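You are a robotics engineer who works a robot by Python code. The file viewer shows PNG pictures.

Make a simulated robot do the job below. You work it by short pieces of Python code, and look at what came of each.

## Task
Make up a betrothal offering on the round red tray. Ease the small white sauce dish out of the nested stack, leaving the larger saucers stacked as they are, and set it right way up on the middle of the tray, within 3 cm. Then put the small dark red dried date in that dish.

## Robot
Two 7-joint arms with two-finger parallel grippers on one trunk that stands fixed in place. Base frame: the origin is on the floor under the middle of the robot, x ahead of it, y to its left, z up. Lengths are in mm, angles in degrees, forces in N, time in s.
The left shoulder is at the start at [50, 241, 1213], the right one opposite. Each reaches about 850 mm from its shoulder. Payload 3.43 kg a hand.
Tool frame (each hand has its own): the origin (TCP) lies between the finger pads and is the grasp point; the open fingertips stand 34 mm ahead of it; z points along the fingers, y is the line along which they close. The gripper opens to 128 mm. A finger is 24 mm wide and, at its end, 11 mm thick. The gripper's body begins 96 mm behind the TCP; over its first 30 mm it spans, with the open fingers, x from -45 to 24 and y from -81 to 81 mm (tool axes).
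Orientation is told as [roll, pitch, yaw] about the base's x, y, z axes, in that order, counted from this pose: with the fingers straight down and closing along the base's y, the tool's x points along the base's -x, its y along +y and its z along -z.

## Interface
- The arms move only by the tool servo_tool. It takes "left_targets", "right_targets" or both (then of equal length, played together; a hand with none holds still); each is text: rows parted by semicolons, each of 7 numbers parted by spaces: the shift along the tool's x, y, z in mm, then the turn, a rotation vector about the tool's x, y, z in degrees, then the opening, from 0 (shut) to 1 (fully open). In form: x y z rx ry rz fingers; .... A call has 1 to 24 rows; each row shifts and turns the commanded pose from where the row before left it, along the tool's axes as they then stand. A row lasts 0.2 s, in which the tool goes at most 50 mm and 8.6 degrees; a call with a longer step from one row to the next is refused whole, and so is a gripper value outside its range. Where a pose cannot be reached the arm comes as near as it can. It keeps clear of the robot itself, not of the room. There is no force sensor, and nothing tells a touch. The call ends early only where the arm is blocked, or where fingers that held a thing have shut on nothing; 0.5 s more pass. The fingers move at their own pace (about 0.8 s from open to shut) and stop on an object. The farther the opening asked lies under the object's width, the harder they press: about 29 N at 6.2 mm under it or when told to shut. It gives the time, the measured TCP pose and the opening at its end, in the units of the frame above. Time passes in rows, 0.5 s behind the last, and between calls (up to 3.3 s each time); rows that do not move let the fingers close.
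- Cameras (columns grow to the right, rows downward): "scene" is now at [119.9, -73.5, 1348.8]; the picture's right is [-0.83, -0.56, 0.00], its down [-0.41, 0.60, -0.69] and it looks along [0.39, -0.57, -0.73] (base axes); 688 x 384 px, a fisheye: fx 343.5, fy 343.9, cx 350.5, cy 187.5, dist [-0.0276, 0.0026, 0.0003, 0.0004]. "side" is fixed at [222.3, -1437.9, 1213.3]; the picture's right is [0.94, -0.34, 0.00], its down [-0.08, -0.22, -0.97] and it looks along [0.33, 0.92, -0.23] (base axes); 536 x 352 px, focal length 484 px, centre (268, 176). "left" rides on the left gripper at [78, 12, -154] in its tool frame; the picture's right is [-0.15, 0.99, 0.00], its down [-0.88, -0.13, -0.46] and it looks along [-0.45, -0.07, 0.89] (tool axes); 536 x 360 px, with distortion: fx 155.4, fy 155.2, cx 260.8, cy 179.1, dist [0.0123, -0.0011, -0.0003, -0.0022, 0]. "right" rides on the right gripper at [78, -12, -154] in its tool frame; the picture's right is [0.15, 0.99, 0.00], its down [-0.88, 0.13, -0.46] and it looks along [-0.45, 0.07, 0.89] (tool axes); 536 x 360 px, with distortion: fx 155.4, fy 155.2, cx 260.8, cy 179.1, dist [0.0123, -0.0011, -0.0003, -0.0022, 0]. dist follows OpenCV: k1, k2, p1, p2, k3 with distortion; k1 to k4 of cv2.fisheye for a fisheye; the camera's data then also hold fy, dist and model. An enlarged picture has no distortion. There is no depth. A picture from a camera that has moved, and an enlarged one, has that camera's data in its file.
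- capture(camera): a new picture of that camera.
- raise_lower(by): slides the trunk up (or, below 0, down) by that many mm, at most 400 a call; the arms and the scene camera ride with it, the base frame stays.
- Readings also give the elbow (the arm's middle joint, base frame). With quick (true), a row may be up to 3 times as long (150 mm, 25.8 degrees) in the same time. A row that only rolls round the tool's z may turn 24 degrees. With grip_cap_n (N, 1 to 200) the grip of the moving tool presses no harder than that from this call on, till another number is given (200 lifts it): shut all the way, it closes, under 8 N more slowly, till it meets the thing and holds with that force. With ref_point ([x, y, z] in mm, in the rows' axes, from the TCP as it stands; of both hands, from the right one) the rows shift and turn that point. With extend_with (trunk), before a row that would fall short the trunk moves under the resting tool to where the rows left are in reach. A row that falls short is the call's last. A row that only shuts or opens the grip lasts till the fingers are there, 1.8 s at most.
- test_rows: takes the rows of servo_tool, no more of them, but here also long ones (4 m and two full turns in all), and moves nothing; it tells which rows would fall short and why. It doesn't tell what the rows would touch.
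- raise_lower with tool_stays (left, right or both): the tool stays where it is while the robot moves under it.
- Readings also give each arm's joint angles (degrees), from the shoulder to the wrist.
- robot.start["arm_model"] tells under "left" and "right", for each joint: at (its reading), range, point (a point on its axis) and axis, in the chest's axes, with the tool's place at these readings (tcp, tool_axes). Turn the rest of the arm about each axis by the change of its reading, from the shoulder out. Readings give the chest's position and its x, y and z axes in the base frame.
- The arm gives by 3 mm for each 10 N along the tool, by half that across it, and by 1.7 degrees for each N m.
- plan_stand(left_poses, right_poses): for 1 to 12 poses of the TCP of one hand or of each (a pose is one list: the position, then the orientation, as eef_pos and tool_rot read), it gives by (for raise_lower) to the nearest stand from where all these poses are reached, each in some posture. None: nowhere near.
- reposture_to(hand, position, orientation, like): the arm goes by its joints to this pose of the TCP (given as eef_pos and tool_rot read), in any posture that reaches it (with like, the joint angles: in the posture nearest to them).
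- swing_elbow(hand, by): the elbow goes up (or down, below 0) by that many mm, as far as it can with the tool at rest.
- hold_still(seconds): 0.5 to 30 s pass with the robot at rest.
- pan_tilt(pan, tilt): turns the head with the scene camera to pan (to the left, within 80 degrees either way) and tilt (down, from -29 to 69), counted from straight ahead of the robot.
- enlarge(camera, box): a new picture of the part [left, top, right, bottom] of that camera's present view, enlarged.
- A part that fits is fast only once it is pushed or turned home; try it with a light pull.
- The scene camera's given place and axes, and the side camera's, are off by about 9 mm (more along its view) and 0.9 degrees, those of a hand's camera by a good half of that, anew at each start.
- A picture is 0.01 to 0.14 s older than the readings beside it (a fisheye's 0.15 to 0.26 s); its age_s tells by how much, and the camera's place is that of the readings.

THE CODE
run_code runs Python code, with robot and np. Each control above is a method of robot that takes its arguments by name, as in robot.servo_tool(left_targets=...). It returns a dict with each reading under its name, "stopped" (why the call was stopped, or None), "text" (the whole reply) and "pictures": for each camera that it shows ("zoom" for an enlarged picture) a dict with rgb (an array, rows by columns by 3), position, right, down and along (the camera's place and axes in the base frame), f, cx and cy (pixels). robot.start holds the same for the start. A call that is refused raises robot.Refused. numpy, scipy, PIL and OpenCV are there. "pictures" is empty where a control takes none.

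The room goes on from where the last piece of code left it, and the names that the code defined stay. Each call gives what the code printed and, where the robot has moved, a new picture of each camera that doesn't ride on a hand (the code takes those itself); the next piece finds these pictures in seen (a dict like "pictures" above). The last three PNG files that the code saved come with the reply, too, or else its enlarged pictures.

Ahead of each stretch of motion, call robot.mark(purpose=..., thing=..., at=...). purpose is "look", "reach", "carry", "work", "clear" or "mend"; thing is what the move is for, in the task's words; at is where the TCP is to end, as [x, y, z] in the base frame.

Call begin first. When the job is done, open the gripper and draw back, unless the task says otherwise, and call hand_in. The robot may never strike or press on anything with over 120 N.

Request:
begin()

```text
The code runs in /workdir/runs/start0.
t: 0.0
left_eef_pos: [371.3, -23.2, 1127.3]
left_tool_rot: [-0.1, 0.0, 0.0]
left_finger_gap: 128.0
left_joint angles: [110.7, 9.3, -85.1, 94.4, -68.9, 96.2, -92.8]
left_elbow: [338.9, 269.8, 1321.5]
right_eef_pos: [275.9, -344.0, 1069.5]
right_tool_rot: [0.0, 0.0, 0.0]
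right_finger_gap: 128.2
right_joint angles: [15.3, 101.3, 2.2, 136.3, -69.6, 94.0, -134.3]
right_elbow: [56.5, -544.3, 1275.6]
trunk travel left (down, up): [-384.0, 17.0]
chest position: [0.6, 0.0, 1211.9]
chest axes: [[1.0, 0.0, 0.0], [0.0, 1.0, 0.0], [0.0, 0.0, 1.0]]
head pan, tilt: [-55.8, 46.6]
at 0 s; pictures: scene, side
```

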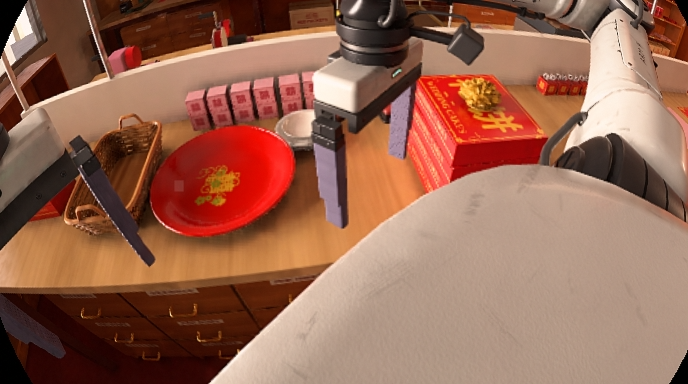

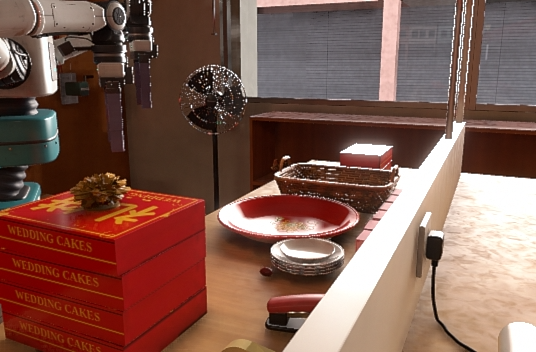

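```python
from PIL import Image
import cv2, json
print(robot.start.keys())
print(robot.start['arm_model'])
def save(p,name,scale=1):
    im=Image.fromarray(p['rgb'])
    if scale!=1: im=im.resize((int(im.width*scale),int(im.height*scale)),Image.LANCZOS)
    im.save(name)
r=robot.capture(camera='right'); R0=r['pictures']['right']; save(R0,'r0.png',2)
print({k:v for k,v in R0.items() if k!='rgb'})
r=robot.capture(camera='left'); L0=r['pictures']['left']; save(L0,'l0.png',2)
r=robot.enlarge(camera='side',box=[245,215,365,295]); Z0=r['pictures']['zoom']; save(Z0,'z0.png')
print({k:v for k,v in Z0.items() if k!='rgb'},Z0['rgb'].shape)
```

```text
dict_keys(['stopped', 'text', 't', 'left_eef_pos', 'left_tool_rot', 'left_finger_gap', 'left_joint angles', 'left_elbow', 'right_eef_pos', 'right_tool_rot', 'right_finger_gap', 'right_joint angles', 'right_elbow', 'trunk travel left (down, up)', 'chest position', 'chest axes', 'head pan, tilt', 'pictures', 'arm_model'])
{'left': {'at': [110.71, 9.3, -85.12, 94.38, -68.87, 96.24, -92.77], 'range': [[-66.0, 170.0], [-23.0, 147.0], [-147.0, 147.0], [2.0, 144.0], [-164.0, 164.0], [-115.0, 115.0], [-172.0, 172.0]], 'point': [[50.0, 176.8, 0.0], [50.0, 241.2, 0.0], [135.8, 256.2, 32.5], [338.6, 271.6, 110.9], [361.9, 178.0, 128.6], [372.0, -24.5, 150.9], [372.1, -24.6, 95.9]], 'axis': [[0.0, -1.0, 0.0], [-0.3536, 0.0, 0.9354], [-0.9231, -0.1615, -0.349], [0.3652, -0.084, -0.9271], [-0.0496, 0.9928, -0.1095], [0.9988, 0.0499, 0.0001], [-0.0001, 0.0008, 1.0]], 'slides': [False, False, False, False, False, False, False], 'tcp': [372.1, -24.7, -85.1], 'tool_axes': [[-1.0, -0.0015, -0.0001], [-0.0015, 1.0, -0.0008], [0.0001, -0.0008, -1.0]]}, 'right': {'at': [15.32, 101.35, 2.16, 136.33, -69.59, 94.0, -134.27], 'range': [[-66.0, 170.0], [-23.0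, 147.0], [-147.0, 147.0], [2.0, 144.0], [-164.0, 164.0], [-115.0, 115.0], [-172.0, 172.0]], 'point': [[50.0, -176.7, 0.0], [50.0, -241.1, 0.0], [45.2, -332.3, 17.6], [53.0, -544.9, 64.8], [132.9, -489.8, 78.5], [274.9, -344.1, 92.7], [274.9, -344.1, 37.7]], 'axis': [[0.0, -1.0, 0.0], [-0.9644, 0.0, -0.2643], [-0.052, -0.9805, 0.1897], [-0.2953, 0.1966, 0.9349], [0.6963, 0.7144, 0.0698], [-0.7161, 0.698, 0.0], [0.0, 0.0, -1.0]], 'slides': [False, False, False, False, False, False, False], 'tcp': [274.9, -344.1, -143.3], 'tool_axes': [[-1.0, -0.0001, 0.0], [-0.0001, 1.0, 0.0], [0.0, 0.0, -1.0]]}}
{'position': array([ 197.4, -355.3, 1223.5]), 'right': array([-0.1459,  0.9893,  0.0011]), 'down': array([0.88  , 0.1294, 0.457 ]), 'along': array([ 0.452 ,  0.0677, -0.8894]), 'f': 155.4, 'cx': 260.8, 'cy': 179.1, 'fy': 155.2, 'dist': array([ 0.0123, -0.0011, -0.0003, -0.0022,  0.    ]), 'model': 'radial', 'age_s': 0.028}
{'position': array([  222.3, -1437.9,  1213.3]), 'right': array([ 0.9415, -0.337 ,  0.    ]), 'down': array([-0.0776, -0.2168, -0.9731]), 'along': array([ 0.328 ,  0.9162, -0.2303]), 'f': 2127.6, 'cx': 105.2, 'cy': -171.6, 'age_s': 0.036} (352, 536, 3)
at 0 s; pictures: r0.png, l0.png, z0.png
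```

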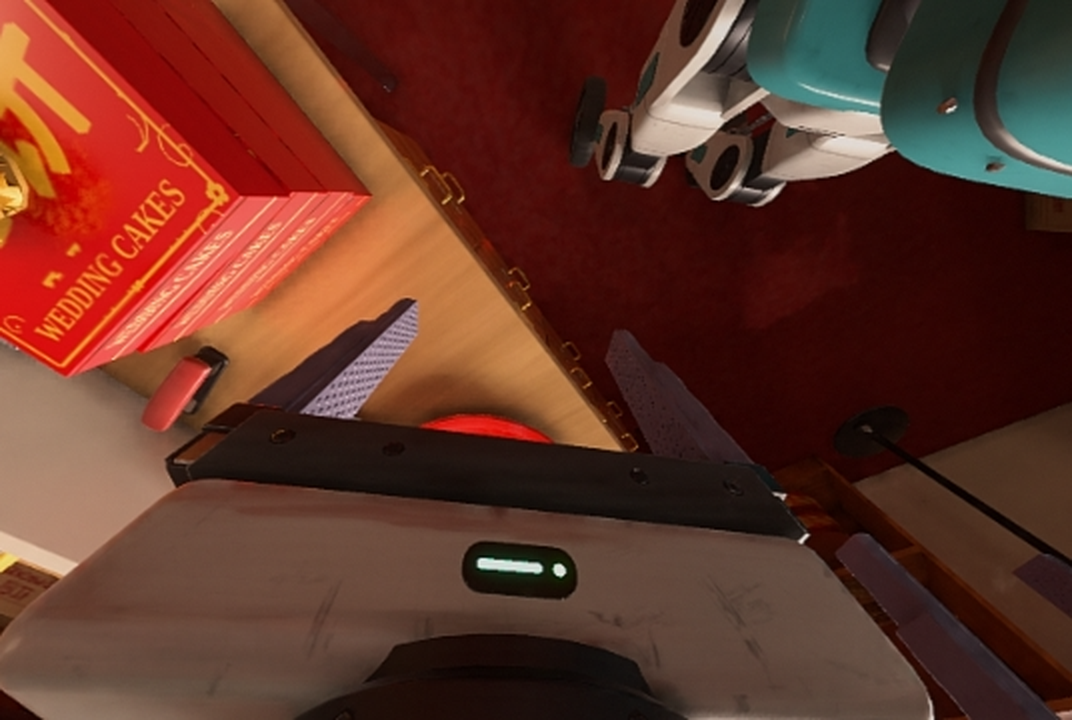

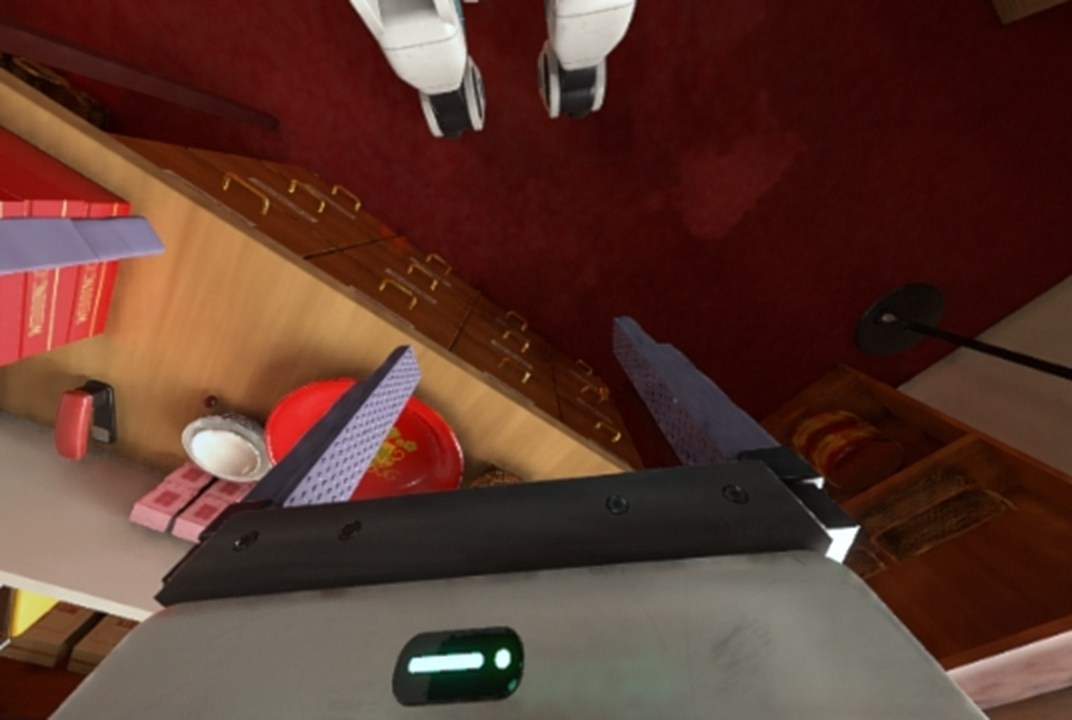

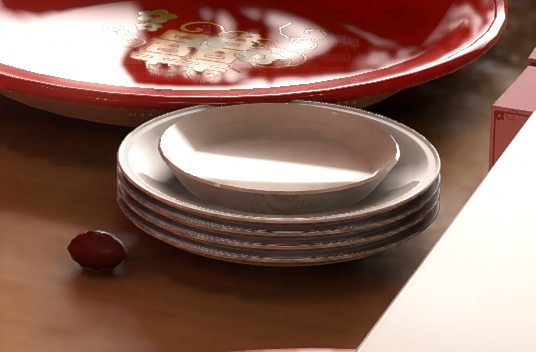

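```python
r=robot.enlarge(camera='scene',box=[250,90,360,170]); Z1=r['pictures']['zoom']; save(Z1,'z1.png',1.5)
r=robot.enlarge(camera='left',box=[70,180,160,250]); Z2=r['pictures']['zoom']; save(Z2,'z2.png',2)
r=robot.enlarge(camera='scene',box=[130,100,330,250]); Z3=r['pictures']['zoom']; save(Z3,'z3.png',1.5)
for Z in (Z1,Z2,Z3): print({k:v for k,v in Z.items() if k!='rgb'},Z['rgb'].shape)
```

```text
{'position': array([ 119.9,  -73.5, 1348.8]), 'right': array([-0.8275, -0.5615,  0.    ]), 'down': array([-0.4083,  0.6017, -0.6865]), 'along': array([ 0.3854, -0.5681, -0.7271]), 'f': 2023.6, 'cx': 630.0, 'cy': 701.0, 'age_s': 0.235} (688, 688, 3)
{'position': array([ 294.1,  -15. , 1281.9]), 'right': array([0.1446, 0.9895, 0.0012]), 'down': array([ 0.8803, -0.1291,  0.4565]), 'along': array([ 0.4518, -0.0649, -0.8897]), 'f': 799.6, 'cx': 1004.2, 'cy': -4.7, 'age_s': 0.022} (357, 536, 3)
{'position': array([ 119.9,  -73.5, 1348.8]), 'right': array([-0.8275, -0.5615,  0.    ]), 'down': array([-0.4083,  0.6017, -0.6865]), 'along': array([ 0.3854, -0.5681, -0.7271]), 'f': 952.3, 'cx': 744.9, 'cy': 387.7, 'age_s': 0.235} (688, 688, 3)
at 0 s; pictures: z1.png, z2.png, z3.png
```

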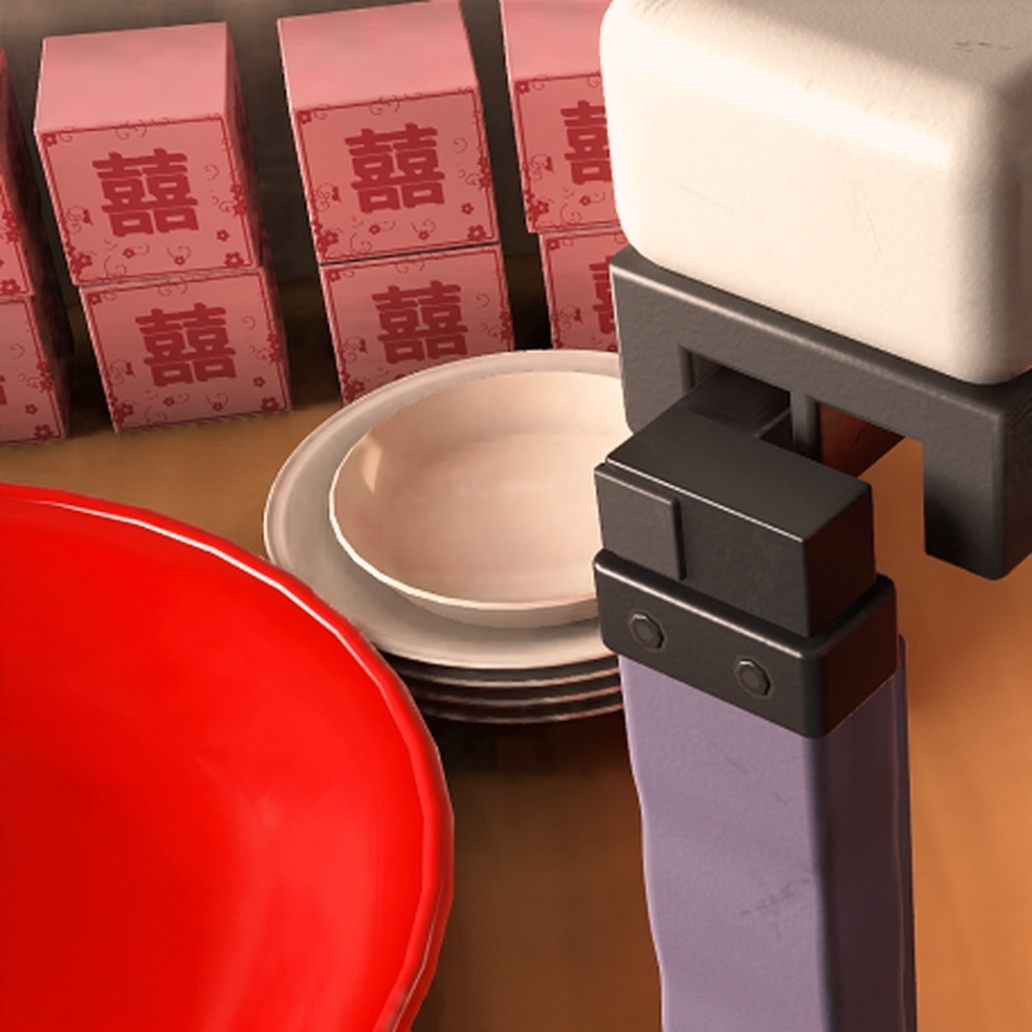

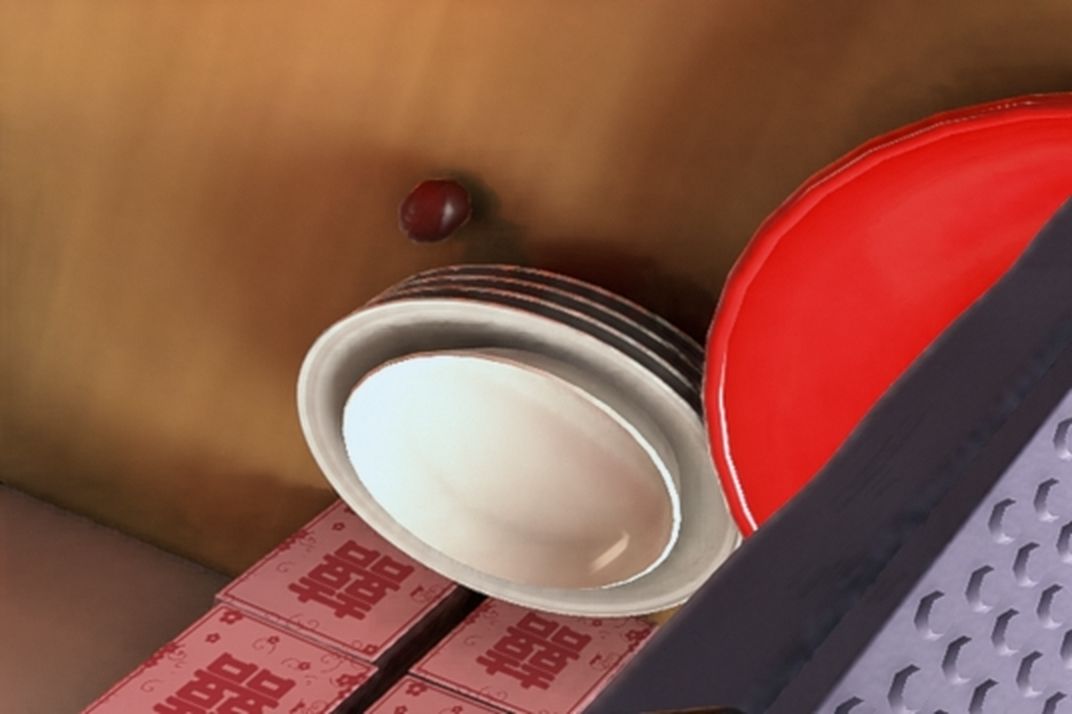

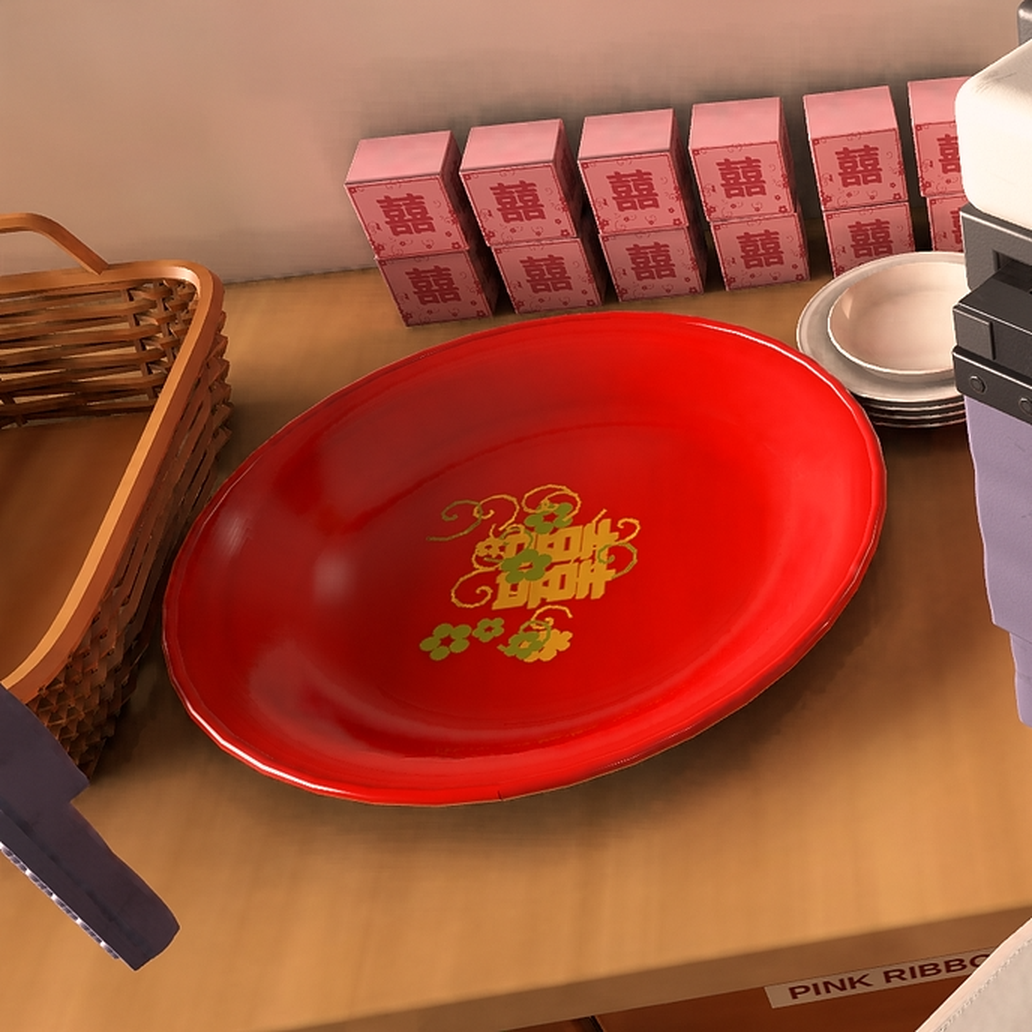

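```python
r=robot.enlarge(camera='side',box=[208,175,368,280]); Z4=r['pictures']['zoom']; save(Z4,'z4.png',2)
r=robot.enlarge(camera='left',box=[120,170,245,255]); Z5=r['pictures']['zoom']; save(Z5,'z5.png',2)
r=robot.enlarge(camera='side',box=[256,228,346,287]); Z6=r['pictures']['zoom']; save(Z6,'z6.png',2)
```

```text
at 0 s; pictures: z4.png, z5.png, z6.png
```

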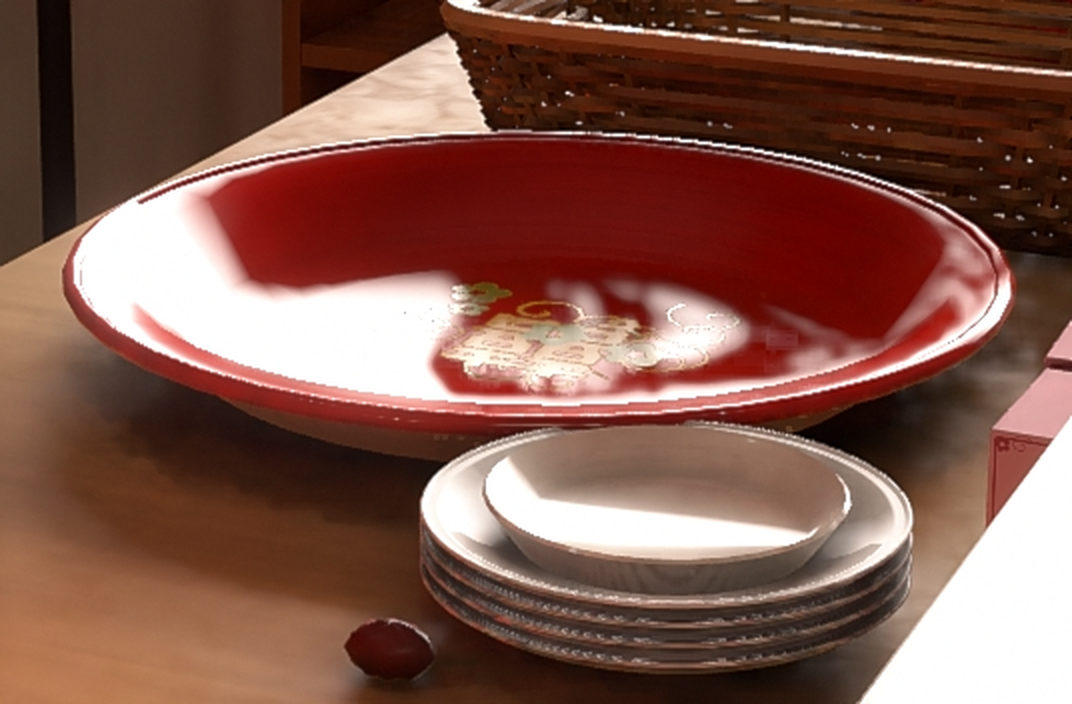

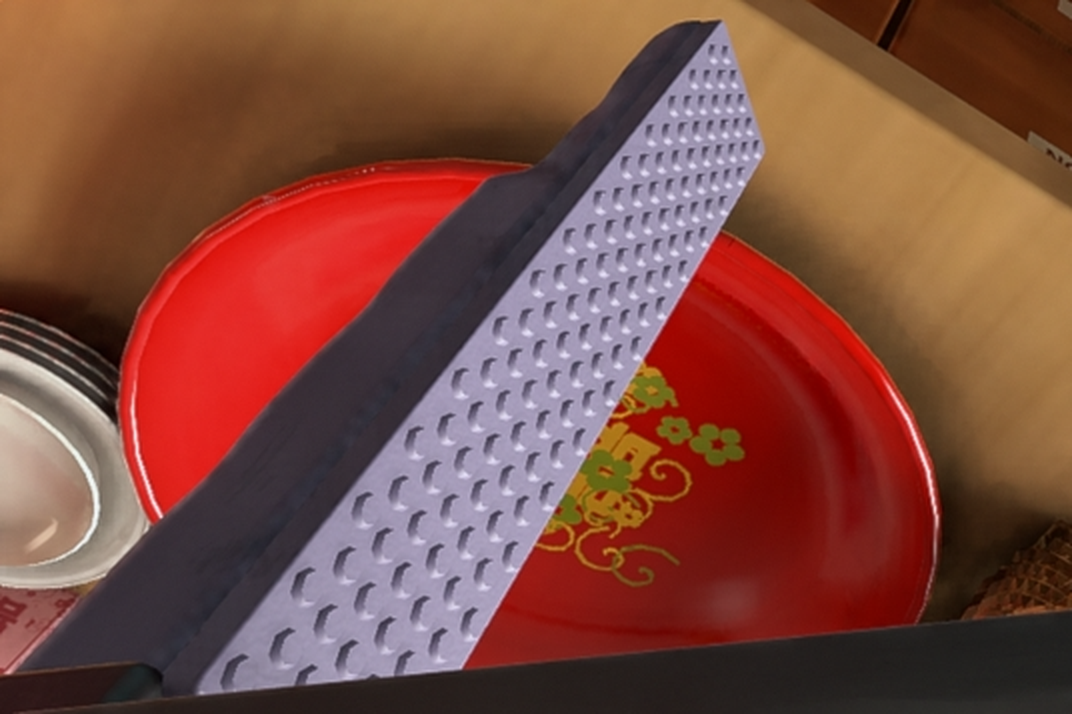

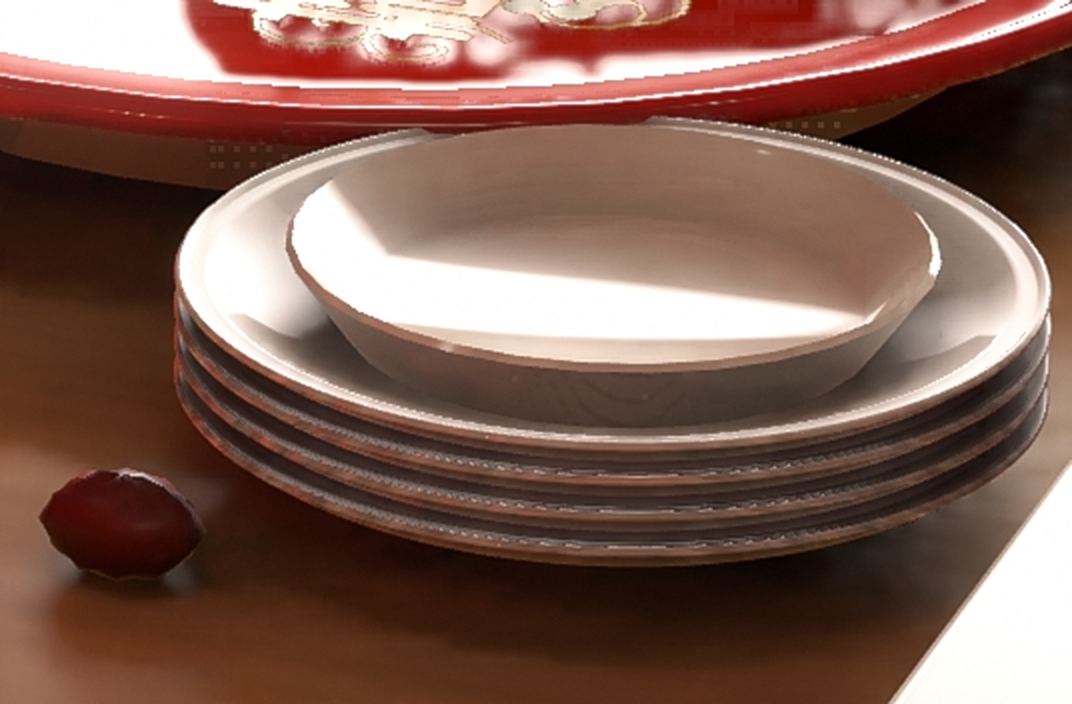

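```python
from scipy.optimize import least_squares
from scipy.spatial.transform import Rotation as Rot
def ray(P,uv,s=1):
    u=(uv[0]+.5)/s-.5; v=(uv[1]+.5)/s-.5
    if 'dist' in P and P.get('dist') is not None:
        K=np.array([[P['f'],0,P['cx']],[0,P.get('fy',P['f']),P['cy']],[0,0,1]])
        pt=np.array([[[u,v]]],float)
        if P['model']=='radial': x,y=cv2.undistortPoints(pt,K,np.array(P['dist']))[0,0]
        else: x,y=cv2.fisheye.undistortPoints(pt,K,np.array(P['dist']))[0,0]
    else:
        x=(u-P['cx'])/P['f']; y=(v-P['cy'])/P['f']
    d=x*P['right']+y*P['down']+P['along']
    return np.array(P['position'],float), d/np.linalg.norm(d)
def onz(P,uv,z,s=1):
    o,d=ray(P,uv,s); return o+d*(z-o[2])/d[2]
def tri(rays):
    A=np.zeros((3,3));b=np.zeros(3)
    for o,d in rays:
        M=np.eye(3)-np.outer(d,d);A+=M;b+=M@o
    p=np.linalg.solve(A,b)
    return p,[float(np.linalg.norm(np.cross(p-o,d)).round(1)) for o,d in rays]
obs={
'dish':[('side',Z6,2,[(286,245),(300,205),(380,157),(480,132),(600,124),(740,135),(850,170),(920,215),(941,258),(900,312),(800,355),(630,372),(480,358),(370,324),(305,280)]),
 ('scene',Z1,1.5,[(329,503),(345,458),(400,405),(480,378),(560,371),(350,553),(420,595),(500,609),(580,601)]),
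 ('left',Z2,2,[(343,425),(365,378),(440,351),(530,367),(600,405),(660,462),(681,520),(650,570),(570,590),(480,570),(400,518),(358,470)])],
'saucer':[('side',Z6,2,[(176,265),(210,205),(300,158),(410,128),(680,118),(850,148),(990,205),(1051,290),(1000,365),(850,425),(620,447),(400,420),(250,365),(190,310)]),
 ('scene',Z1,1.5,[(264,525),(300,443),(400,378),(540,349),(400,652),(500,669),(590,660)]),
 ('left',Z2,2,[(297,395),(330,327),(430,298),(540,318),(640,366),(700,420),(690,598),(600,616),(480,593),(380,530),(320,465)])],
'tray':[('side',Z4,2,[(63,280),(100,218),(200,170),(350,139),(540,130),(750,146),(900,187),(990,240),(1015,290),(980,340),(860,392),(700,414),(500,420),(300,398),(150,358),(85,318)]),
 ('scene',Z3,1.5,[(163,620),(200,510),(300,410),(450,338),(600,311),(750,330),(850,390),(886,490),(850,600),(750,700),(600,777),(450,804),(300,788),(200,725)]),
 ('left',Z5,2,[(118,400),(140,305),(200,235),(300,180),(430,158),(520,164),(750,245),(850,325),(910,410),(941,520),(920,615),(135,480)])]}
pts={'date':[('side',Z6,2,(122,523)),('left',Z2,2,(435,210))],
 'fl1':[('side',Z4,2,(481,293)),('scene',Z3,1.5,(445,641)),('left',Z5,2,(717,444))],
 'fl2':[('side',Z4,2,(555,333)),('scene',Z3,1.5,(526,565)),('left',Z5,2,(606,472))],
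 'fl3':[('side',Z4,2,(633,353)),('scene',Z3,1.5,(550,517))]}
for k,v in pts.items(): print(k,tri([ray(P,uv,s) for c,P,s,uv in v]))
def bundle(obs,pts,cams,init,pinit):
    names=list(obs);pn=list(pts);cn=list(cams)
    RO={k:[(c,P,[ray(P,uv,s) for uv in l]) for c,P,s,l in v] for k,v in obs.items()}
    RP={k:[(c,P,ray(P,uv,s)) for c,P,s,uv in v] for k,v in pts.items()}
    def corr(x,c,P,o,d):
        i=cn.index(c); q=x[6*i:6*i+6]
        A=np.array([P['right'],P['down'],P['along']]).T
        return o+A@q[:3], Rot.from_rotvec(A@np.radians(q[3:])).apply(d)
    def res(x):
        r=[]
        for i,c in enumerate(cn): r+=list(x[6*i:6*i+3]/cams[c][0])+list(x[6*i+3:6*i+6]/cams[c][1])
        j=6*len(cn)
        for k in names:
            cx,cy,cz,R=x[j:j+4];j+=4
            for c,P,l in RO[k]:
                o,D=corr(x,c,P,l[0][0],np.array([a[1] for a in l]))
                p=o+D*((cz-o[2])/D[:,2])[:,None]
                v=p[:,:2]-[cx,cy];n=np.linalg.norm(v,axis=1);e=n-R;v/=n[:,None]
                w=1/np.sqrt(1+((v*D[:,:2]).sum(1)/D[:,2])**2)
                r+=list(e*w/(1.2 if k=='tray' else .5))
        for k in pn:
            p=x[j:j+3];j+=3
            for c,P,(o,d) in RP[k]:
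                o,d=corr(x,c,P,o,d); r+=list(np.cross(p-o,d)/0.8)
        return np.array(r)
    x0=np.r_[np.zeros(6*len(cn)),np.concatenate([init[k] for k in names]),np.concatenate([pinit[k] for k in pn])]
    s=least_squares(res,x0); x=s.x
    sd=np.sqrt(np.diag(np.linalg.inv(s.jac.T@s.jac)))
    out={}
    for i,c in enumerate(cn): print(c,x[6*i:6*i+6].round(2)); out[c]=x[6*i:6*i+6]
    j=6*len(cn)
    for k in names: print(k,x[j:j+4].round(1),sd[j:j+4].round(1));out[k]=x[j:j+4];j+=4
    for k in pn: print(k,x[j:j+3].round(1),sd[j:j+3].round(1));out[k]=x[j:j+3];j+=3
    print('rms',np.sqrt(np.mean(s.fun**2)))
    return out
cams={'side':(6,.55),'scene':(6,.55),'left':(3.3,.3)}
init={'dish':[550,-550,850,50],'saucer':[550,-550,850,70],'tray':[600,-350,850,160]}
pinit={k:tri([ray(P,uv,s) for c,P,s,uv in v])[0] for k,v in pts.items()}
B=bundle(obs,pts,cams,init,pinit)
```

```text
date (array([ 525.64861994, -603.98635446,  814.59020262]), [9.8, 9.8])
fl1 (array([ 674.67491756, -283.04612416,  808.29268116]), [7.8, 11.6, 18.3])
fl2 (array([ 683.08475476, -340.43763386,  808.9285912 ]), [7.7, 11.0, 17.9])
fl3 (array([ 698.13411218, -366.96746677,  800.93793884]), [1.0, 1.0])
side [ 1.28 -3.15  0.4   0.01  0.5   0.28]
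scene [ -1.15 -14.02   8.92   0.17   0.     0.23]
left [ 3.15 -4.44 -0.19  0.82 -0.24 -0.12]
dish [ 617.1 -599.3  847.4   55.5] [3.7 3.3 3.8 0.3]
saucer [ 616.9 -599.6  842.6   74.3] [3.7 3.3 3.8 0.4]
tray [ 673.8 -359.   843.5  177.6] [3.8 3.1 3.9 0.9]
date [ 525.4 -605.9  812.9] [3.5 3.4 3.9]
fl1 [ 679.5 -290.8  808. ] [4.  3.1 4.1]
fl2 [ 687.5 -348.4  808.8] [4.  3.1 4. ]
fl3 [ 705.5 -380.4  808.6] [4.1 3.2 4. ]
rms 0.6426209988801352
at 0 s; pictures: none, as the robot has not moved
```

```python
S0=robot.start['pictures']['scene'];D0=robot.start['pictures']['side']
print({k:v for k,v in S0.items() if k!='rgb'})
# cake box top corners
print('cake far-left',tri([ray(D0,(204,199)),ray(R0,(68,376),2)]))
print('cake near-left',tri([ray(S0,(456,142)),ray(R0,(240,195),2)]))
for uv in [(456,142),(548,137),(498,76),(415,77)]: print(onz(S0,uv,990).round())
print('pink top',[onz(Z1,uv,903,1.5).round() for uv in [(285,108),(478,88),(460,0),(508,80)]])
print('pink bottom',[onz(Z1,uv,803,1.5).round() for uv in [(113,432),(291,410)]])
def Rtool(rpy):
    return Rot.from_euler('xyz',rpy,degrees=True).as_matrix()@np.diag([-1,1,-1.])
def rpy_of(R):
    return Rot.from_matrix(R@np.diag([-1,1,-1.])).as_euler('xyz',degrees=True)
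def Raz(az,tilt): return Rtool([0,-tilt,az])
def rows_from(poses,p0,R0_):
    out=[];p=np.array(p0,float);R=R0_
    for q,Q,g in poses:
        d=R.T@(np.array(q)-p); rv=Rot.from_matrix(R.T@Q).as_rotvec(degrees=True)
        out.append(' '.join('%.3f'%v for v in list(d)+list(rv))+' %.4f'%g); p=np.array(q,float);R=Q
    return '; '.join(out)
p0=np.array(robot.start['right_eef_pos']);Q0=Rtool(robot.start['right_tool_rot'])
for az in (-45,-55):
  for t in (15,20,25,30):
    Q=Raz(az,t); tip=np.array([617,-599,845.]); p=tip-34*Q[:,2]
    r=robot.test_rows(right_targets=rows_from([(p+[0,0,70],Q,1),(p,Q,1)],p0,Q0))
    print(az,t,p.round(),r['text'])
r=robot.enlarge(camera='right',box=[130,120,400,250]); F0=r['pictures']['zoom']; save(F0,'f0.png',2)
r=robot.enlarge(camera='side',box=[85,70,175,160]); save(r['pictures']['zoom'],'f1.png',2)
r=robot.enlarge(camera='scene',box=[300,120,420,240]); F2=r['pictures']['zoom']; save(F2,'f2.png',1.5)
```

```text
{'position': array([ 119.9,  -73.5, 1348.8]), 'right': array([-0.8275, -0.5615,  0.    ]), 'down': array([-0.4083,  0.6017, -0.6865]), 'along': array([ 0.3854, -0.5681, -0.7271]), 'f': 343.5, 'cx': 350.5, 'cy': 187.5, 'fy': 343.9, 'dist': array([-0.0276,  0.0026,  0.0003,  0.0004]), 'model': 'fisheye', 'age_s': 0.235}
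cake far-left (array([ 378.8376547 , -698.4158244 ,  999.04423205]), [1.5, 1.5])
cake near-left (array([ 219.95893275, -531.55378912,  999.23576561]), [2.6, 2.6])
[ 220. -545.  990.]
[  65. -685.  990.]
[ 222. -867.  990.]
[ 381. -714.  990.]
pink top [array([ 721., -623.,  903.]), array([ 682., -663.,  903.]), array([ 721., -699.,  903.]), array([ 678., -671.,  903.])]
pink bottom [array([ 767., -573.,  803.]), array([ 730., -612.,  803.])]
-45 15 [ 611. -593.  878.] right hand would fall short: row 1, 2 (row 1: joint 1 at its end (1 is at the shoulder); short by 31.0 mm and 3.0 degrees; another posture of the arm reaches the last pose; with extend_with the robot looks for a place from which the rows are in reach)
-45 20 [ 609. -591.  877.] right hand would fall short: row 1, 2 (row 1: joint 1, 2 at its end (1 is at the shoulder); short by 11.0 mm and 1.0 degrees; another posture of the arm reaches the last pose; with extend_with the robot looks for a place from which the rows are in reach)
-45 25 [ 607. -589.  876.] right hand would fall short: row 2 (row 2: joint 1, 2 at its end (1 is at the shoulder); short by 59.0 mm and 0.0 degrees; another posture of the arm reaches the last pose; with extend_with the robot looks for a place from which the rows are in reach)
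-45 30 [ 605. -587.  874.] right hand would fall short: row 2 (row 2: joint 1, 2 at its end (1 is at the shoulder); short by 42.0 mm and 0.0 degrees; another posture of the arm reaches the last pose; with extend_with the robot looks for a place from which the rows are in reach)
-55 15 [ 612. -592.  878.] right hand would fall short: row 1, 2 (row 1: joint 1, 2 at its end (1 is at the shoulder); short by 34.0 mm and 4.0 degrees; the last pose is in reach with the trunk moved by -50.0 mm; with extend_with the robot looks for a place from which the rows are in reach)
-55 20 [ 610. -589.  877.] right hand would fall short: row 1, 2 (row 1: joint 1 at its end (1 is at the shoulder); short by 19.0 mm and 3.0 degrees; another posture of the arm reaches the last pose; with extend_with the robot looks for a place from which the rows are in reach)
-55 25 [ 609. -587.  876.] right hand would fall short: row 1, 2 (row 1: joint 1 at its end (1 is at the shoulder); short by 6.0 mm and 1.0 degrees; another posture of the arm reaches the last pose; with extend_with the robot looks for a place from which the rows are in reach)
-55 30 [ 607. -585.  874.] right hand would fall short: row 2 (row 2: joint 1, 2 at its end (1 is at the shoulder); short by 57.0 mm and 0.0 degrees; another posture of the arm reaches the last pose; with extend_with the robot looks for a place from which the rows are in reach)
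at 0 s; pictures: scene, side, f0.png, f1.png, f2.png
```

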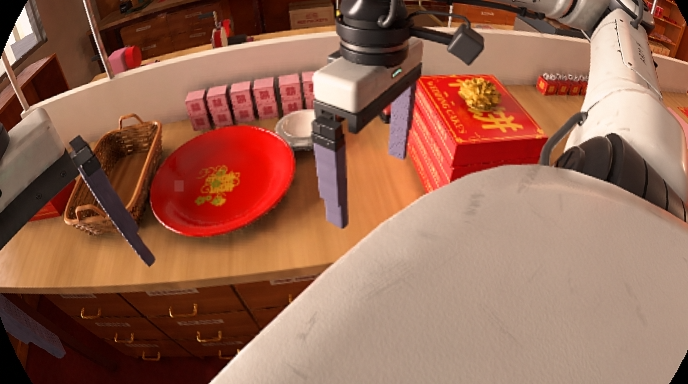

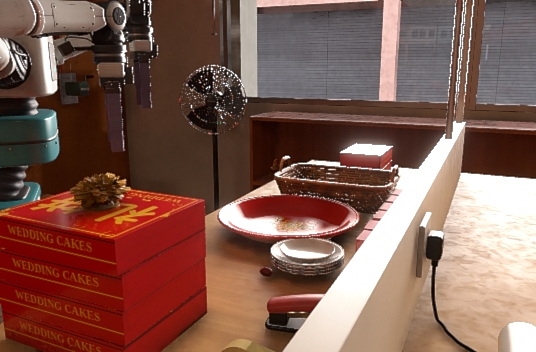

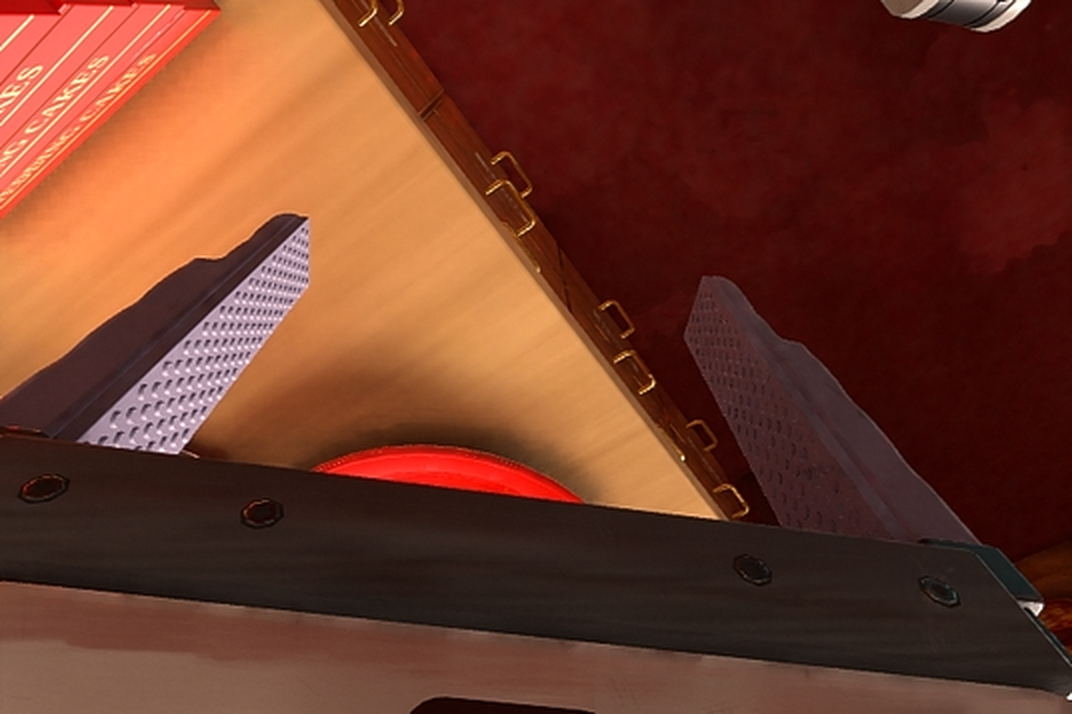

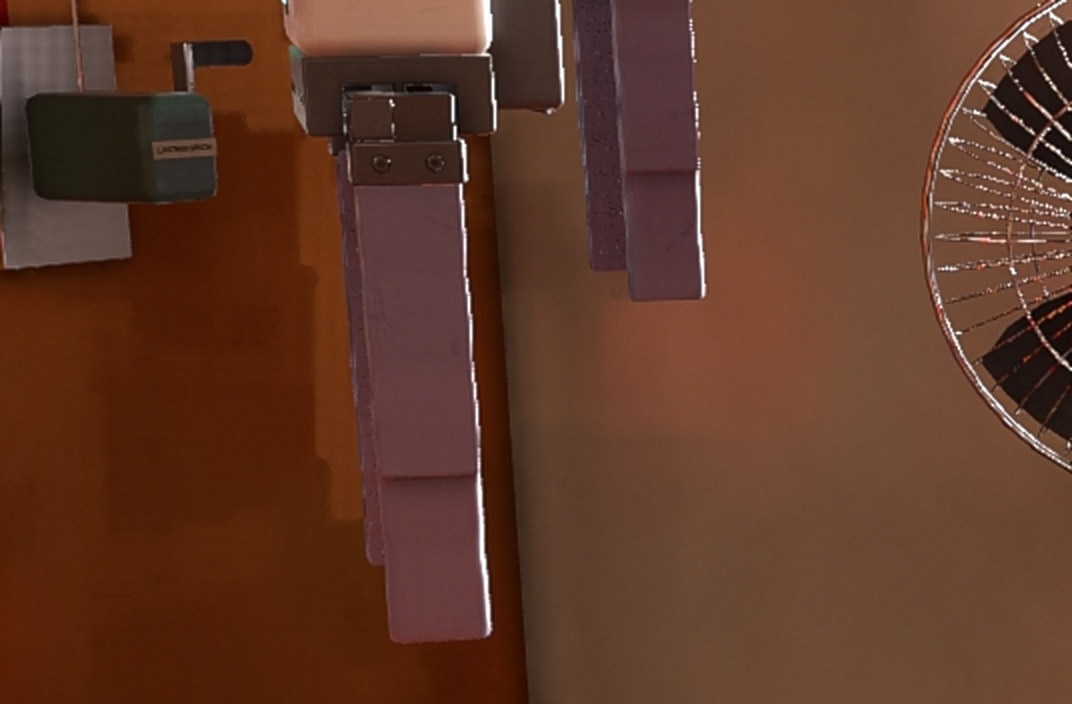

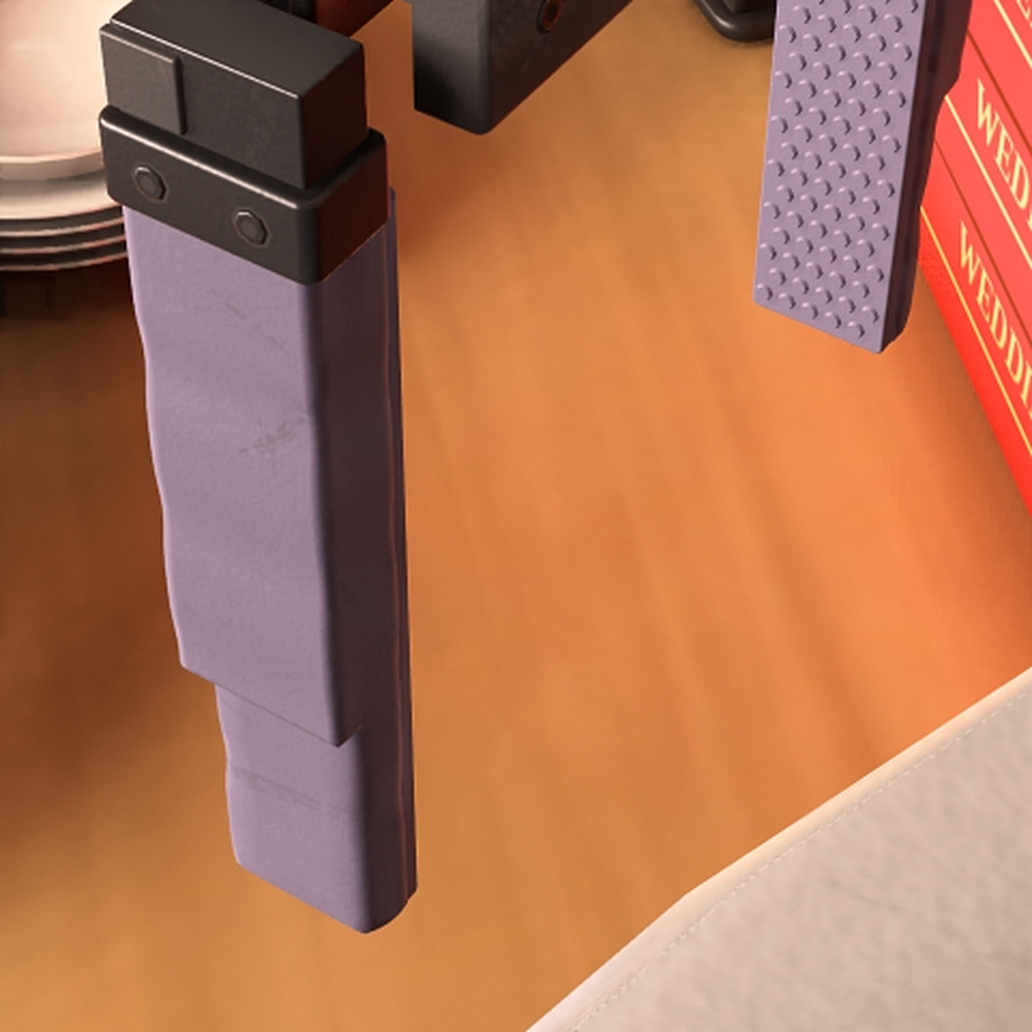

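```python
M=robot.start['arm_model']['right']
AT=np.array(M['at']);PT=np.array(M['point']);AX=np.array(M['axis']);RG=np.array(M['range'])
def fk(q,chest=np.array([0.6,0,1211.9]),full=False):
    R=np.eye(3);t=np.zeros(3);ps=[]
    for i in range(7):
        ps.append(R@PT[i]+t+chest)
        Ri=Rot.from_rotvec(AX[i]/np.linalg.norm(AX[i])*np.radians(q[i]-AT[i])).as_matrix()
        t=t+R@(PT[i]-Ri@PT[i]);R=R@Ri
    p=R@np.array(M['tcp'])+t+chest;Q=R@np.array(M['tool_axes']).T
    return (p,Q,np.array(ps)) if full else (p,Q)
def ik(p,Q,q0,chest=np.array([0.6,0,1211.9]),w=.02):
    def f(q):
        a,A=fk(q,chest);return np.r_[a-p,5*Rot.from_matrix(A.T@Q).as_rotvec(degrees=True),w*(q-q0)]
    s=least_squares(f,np.clip(q0,RG[:,0]+1,RG[:,1]-1),bounds=(RG[:,0],RG[:,1]));return s.x,np.linalg.norm(s.fun[:6])
for dz in (0,-60,-120):
  ch=np.array([.6,0,1211.9+dz])
  for az in (-45,):
    for t in (15,20,25,30):
      Q=Raz(az,t)
      for nm,tip in (('dish',[620,-602,845.]),('hover',[620,-602,905.]),('tray',[677,-362,824])):
        p=np.array(tip)-34*Q[:,2]
        q,e=ik(p,Q,np.array([60,60,-30,60,-60,60,-100.]),ch)
        print(dz,az,t,nm,q.round(),round(e,1),fk(q,ch,True)[2][3].round())
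```

```text
0 -45 15 dish [  77.   34.  -74.    8. -105.   66. -161.] 3.3 [ 313. -399. 1158.]
0 -45 15 hover [  82.   40.  -74.   20. -109.   74. -155.] 0.1 [ 298. -426. 1182.]
0 -45 15 tray [  75.   23.  -79.   34. -114.   72. -122.] 0.0 [ 334. -346. 1138.]
0 -45 20 dish [  71.   46.  -72.   34. -113.   65. -145.] 0.0 [ 271. -450. 1144.]
0 -45 20 hover [  76.   49.  -70.   40. -115.   73. -144.] 0.0 [ 263. -463. 1167.]
0 -45 20 tray [  73.   27.  -80.   45. -121.   72. -113.] 0.0 [ 324. -365. 1131.]
0 -45 25 dish [  67.   51.  -70.   46. -119.   63. -136.] 0.0 [ 247. -470. 1137.]
0 -45 25 hover [  72.   54.  -68.   52. -120.   71. -136.] 0.0 [ 242. -480. 1158.]
0 -45 25 tray [  71.   29.  -80.   52. -128.   72. -107.] 0.0 [ 316. -376. 1124.]
0 -45 30 dish [  63.   54.  -68.   55. -126.   61. -128.] 0.0 [ 229. -481. 1130.]
0 -45 30 hover [  68.   57.  -66.   60. -126.   68. -130.] 0.0 [ 225. -491. 1150.]
0 -45 30 tray [  69.   31.  -80.   58. -134.   72. -101.] 0.0 [ 311. -382. 1117.]
-60 -45 15 dish [  82.   40.  -74.   20. -109.   74. -155.] 0.1 [ 298. -426. 1122.]
-60 -45 15 hover [  88.   41.  -74.   22. -110.   81. -155.] 0.1 [ 296. -432. 1149.]
-60 -45 15 tray [  79.   27.  -78.   41. -114.   80. -120.] 0.0 [ 332. -364. 1103.]
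-60 -45 20 dish [  76.   49.  -70.   40. -115.   73. -144.] 0.0 [ 263. -463. 1107.]
-60 -45 20 hover [  83.   50.  -70.   42. -115.   80. -144.] 0.0 [ 264. -466. 1132.]
-60 -45 20 tray [  78.   30.  -79.   51. -120.   79. -113.] 0.0 [ 323. -379. 1096.]
-60 -45 25 dish [  72.   54.  -68.   52. -120.   71. -136.] 0.0 [ 242. -480. 1098.]
-60 -45 25 hover [  78.   55.  -67.   53. -120.   78. -138.] 0.0 [ 243. -483. 1120.]
-60 -45 25 tray [  76.   32.  -79.   58. -126.   79. -107.] 0.0 [ 316. -389. 1089.]
-60 -45 30 dish [  68.   57.  -66.   60. -126.   68. -130.] 0.0 [ 225. -491. 1090.]
-60 -45 30 hover [  74.   58.  -65.   62. -125.   76. -132.] 0.0 [ 226. -494. 1111.]
-60 -45 30 tray [  74.   33.  -79.   63. -132.   79. -102.] 0.0 [ 311. -395. 1082.]
-120 -45 15 dish [  88.   41.  -74.   22. -110.   81. -155.] 0.1 [ 296. -432. 1089.]
-120 -45 15 hover [  96.   37.  -77.   13. -111.   85. -159.] 0.2 [ 308. -413. 1125.]
-120 -45 15 tray [  85.   28.  -78.   43. -113.   86. -120.] 0.0 [ 333. -369. 1070.]
-120 -45 20 dish [  83.   50.  -70.   42. -115.   80. -144.] 0.0 [ 264. -466. 1072.]
-120 -45 20 hover [  90.   49.  -71.   39. -116.   85. -147.] 0.0 [ 270. -461. 1100.]
-120 -45 20 tray [  83.   31.  -78.   53. -118.   85. -114.] 0.0 [ 325. -385. 1063.]
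-120 -45 25 dish [  78.   55.  -67.   53. -120.   78. -138.] 0.0 [ 243. -483. 1060.]
-120 -45 25 hover [  86.   54.  -68.   52. -120.   84. -140.] 0.0 [ 249. -480. 1085.]
-120 -45 25 tray [  81.   33.  -78.   60. -124.   85. -109.] 0.0 [ 318. -395. 1056.]
-120 -45 30 dish [  74.   58.  -65.   62. -125.   76. -132.] 0.0 [ 226. -494. 1051.]
-120 -45 30 hover [  81.   58.  -65.   61. -124.   82. -135.] 0.0 [ 231. -493. 1073.]
-120 -45 30 tray [  80.   35.  -78.   66. -129.   85. -104.] 0.0 [ 313. -402. 1049.]
at 0 s; pictures: none, as the robot has not moved
```

```python
Q=Raz(-45,22);ph=np.array([620,-602,915.])-34*Q[:,2]
q0=np.array(robot.start['right_joint angles'])
for seed in ([60,60,-30,60,-60,60,-100.],[60,60,-50,50,-100,70,-140.],[50,55,-30,50,-120,60,-140.],[85,50,-85,50,-100,70,-140.]):
    qh,e=ik(ph,Q,np.array(seed)); print('goal',qh.round(),e)
    for s in np.linspace(0,1,9):
        p,A,ps=fk(q0+(qh-q0)*s,full=True)
        print(' tip',(p+34*A[:,2]).round(),'cam',(p+A@[78,-12,-154]).round(),'elbow',ps[3].round(),rpy_of(A).round())
def proj(P,X,s=1,c=None):
    A=np.array([P['right'],P['down'],P['along']]).T; o=np.array(P['position'],float)
    if c is not None:
        o=o+A@c[:3]; A=Rot.from_rotvec(A@np.radians(c[3:])).as_matrix()@A
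    v=(np.atleast_2d(X)-o)@A
    return (np.c_[v[:,0]/v[:,2]*P['f']+P['cx'],v[:,1]/v[:,2]*P['f']+P['cy']]+.5)*s-.5
C=np.array([[12,-64,34],[-12,-64,34],[12,64,34],[-12,64,34.]])
print(proj(F0,p0+C@Q0.T,2).round()); print(proj(F2,p0+C@Q0.T,1.5).round(), proj(F2,p0+C@Q0.T,1.5,B['scene']).round())
pl=np.array(robot.start['left_eef_pos']);Ql=Rtool(robot.start['left_tool_rot'])
print(proj(Z5,pl+C@Ql.T,2).round(),proj(Z5,pl+C@Ql.T,2,B['left']).round())
```

```text
goal [  76.   51.  -69.   46. -117.   73. -141.] 0.01270501685112064
 tip [ 276. -344. 1035.] cam [ 198. -356. 1223.] elbow [  54. -545. 1276.] [ 0. -0.  0.]
 tip [ 343. -369. 1035.] cam [ 243. -387. 1212.] elbow [  59. -550. 1243.] [  7.  -6. -10.]
 tip [ 402. -403. 1025.] cam [ 287. -419. 1192.] elbow [  73. -551. 1212.] [ 13.  -8. -20.]
 tip [ 454. -439. 1004.] cam [ 330. -447. 1166.] elbow [  95. -547. 1185.] [ 17.  -9. -28.]
 tip [ 498. -473.  975.] cam [ 371. -468. 1135.] elbow [ 122. -540. 1165.] [ 18. -10. -35.]
 tip [ 536. -503.  944.] cam [ 411. -482. 1104.] elbow [ 154. -528. 1153.] [ 16. -11. -40.]
 tip [ 568. -532.  918.] cam [ 448. -492. 1078.] elbow [ 188. -513. 1149.] [ 13. -13. -43.]
 tip [ 596. -564.  906.] cam [ 481. -500. 1061.] elbow [ 222. -494. 1154.] [  7. -16. -45.]
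 tip [ 620. -602.  915.] cam [ 511. -510. 1060.] elbow [ 254. -472. 1167.] [  0. -22. -45.]
goal [  73.   51.  -62.   46. -121.   75. -142.] 0.004770429897448707
 tip [ 276. -344. 1035.] cam [ 198. -356. 1223.] elbow [  54. -545. 1276.] [ 0. -0.  0.]
 tip [ 346. -371. 1037.] cam [ 243. -388. 1213.] elbow [  60. -550. 1242.] [  7.  -6. -10.]
 tip [ 407. -408. 1031.] cam [ 287. -420. 1195.] elbow [  74. -551. 1211.] [ 12. -10. -20.]
 tip [ 459. -447. 1012.] cam [ 330. -450. 1171.] elbow [  95. -547. 1184.] [ 16. -11. -28.]
 tip [ 503. -483.  985.] cam [ 372. -473. 1141.] elbow [ 122. -539. 1163.] [ 17. -12. -35.]
 tip [ 540. -514.  954.] cam [ 411. -488. 1110.] elbow [ 154. -527. 1149.] [ 16. -13. -40.]
 tip [ 572. -542.  927.] cam [ 448. -497. 1084.] elbow [ 187. -512. 1144.] [ 13. -14. -44.]
 tip [ 598. -570.  912.] cam [ 482. -503. 1065.] elbow [ 222. -492. 1147.] [  7. -17. -45.]
 tip [ 620. -602.  915.] cam [ 511. -510. 1060.] elbow [ 254. -469. 1158.] [  0. -22. -45.]
goal [  66.   47.  -43.   46. -134.   80. -145.] 0.006150711854970869
 tip [ 276. -344. 1035.] cam [ 198. -356. 1223.] elbow [  54. -545. 1276.] [ 0. -0.  0.]
 tip [ 353. -376. 1044.] cam [ 245. -389. 1216.] elbow [  61. -550. 1241.] [ 6. -9. -9.]
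 tip [ 418. -419. 1045.] cam [ 290. -425. 1203.] elbow [  75. -551. 1208.] [ 11. -14. -19.]
 tip [ 472. -466. 1035.] cam [ 332. -458. 1183.] elbow [  97. -546. 1179.] [ 15. -17. -28.]
 tip [ 515. -508. 1012.] cam [ 373. -485. 1156.] elbow [ 124. -538. 1155.] [ 16. -18. -36.]
 tip [ 551. -543.  983.] cam [ 412. -503. 1127.] elbow [ 156. -524. 1138.] [ 16. -18. -41.]
 tip [ 580. -568.  952.] cam [ 449. -512. 1098.] elbow [ 190. -506. 1129.] [ 12. -19. -45.]
 tip [ 603. -587.  928.] cam [ 482. -513. 1075.] elbow [ 225. -484. 1128.] [  7. -20. -46.]
 tip [ 620. -602.  915.] cam [ 511. -510. 1060.] elbow [ 258. -459. 1135.] [  0. -22. -45.]
goal [  84.   52.  -88.   46. -105.   68. -139.] 0.0005961880937957342
 tip [ 276. -344. 1035.] cam [ 198. -356. 1223.] elbow [  54. -545. 1276.] [ 0. -0.  0.]
 tip [ 337. -363. 1029.] cam [ 242. -385. 1208.] elbow [  59. -550. 1243.] [  8.  -4. -11.]
 tip [ 392. -390. 1012.] cam [ 285. -414. 1184.] elbow [  73. -551. 1212.] [ 15.  -5. -20.]
 tip [ 442. -418.  985.] cam [ 328. -438. 1153.] elbow [  95. -547. 1187.] [ 19.  -4. -28.]
 tip [ 486. -445.  951.] cam [ 370. -454. 1118.] elbow [ 124. -540. 1169.] [ 19.  -4. -34.]
 tip [ 524. -472.  917.] cam [ 410. -466. 1086.] elbow [ 156. -528. 1160.] [ 17.  -5. -39.]
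 tip [ 559. -505.  893.] cam [ 447. -476. 1061.] elbow [ 191. -514. 1161.] [ 13.  -8. -42.]
 tip [ 591. -547.  889.] cam [ 481. -489. 1050.] elbow [ 224. -495. 1171.] [  7. -14. -44.]
 tip [ 620. -602.  915.] cam [ 511. -510. 1060.] elbow [ 254. -475. 1190.] [  0. -22. -45.]
[[318. 224.]
 [318. 294.]
 [715. 280.]
 [695. 344.]]
[[850. 308.]
 [724. 255.]
 [409. 812.]
 [270. 738.]] [[864. 396.]
 [735. 341.]
 [418. 929.]
 [276. 851.]]
[[ 782.  -48.]
 [ 824.   88.]
 [1620. -166.]
 [1619.  -18.]] [[ 7.690e+02 -1.000e+00]
 [ 8.110e+02  1.330e+02]
 [ 1.604e+03 -1.160e+02]
 [ 1.605e+03  3.000e+01]]
at 0 s; pictures: none, as the robot has not moved
```

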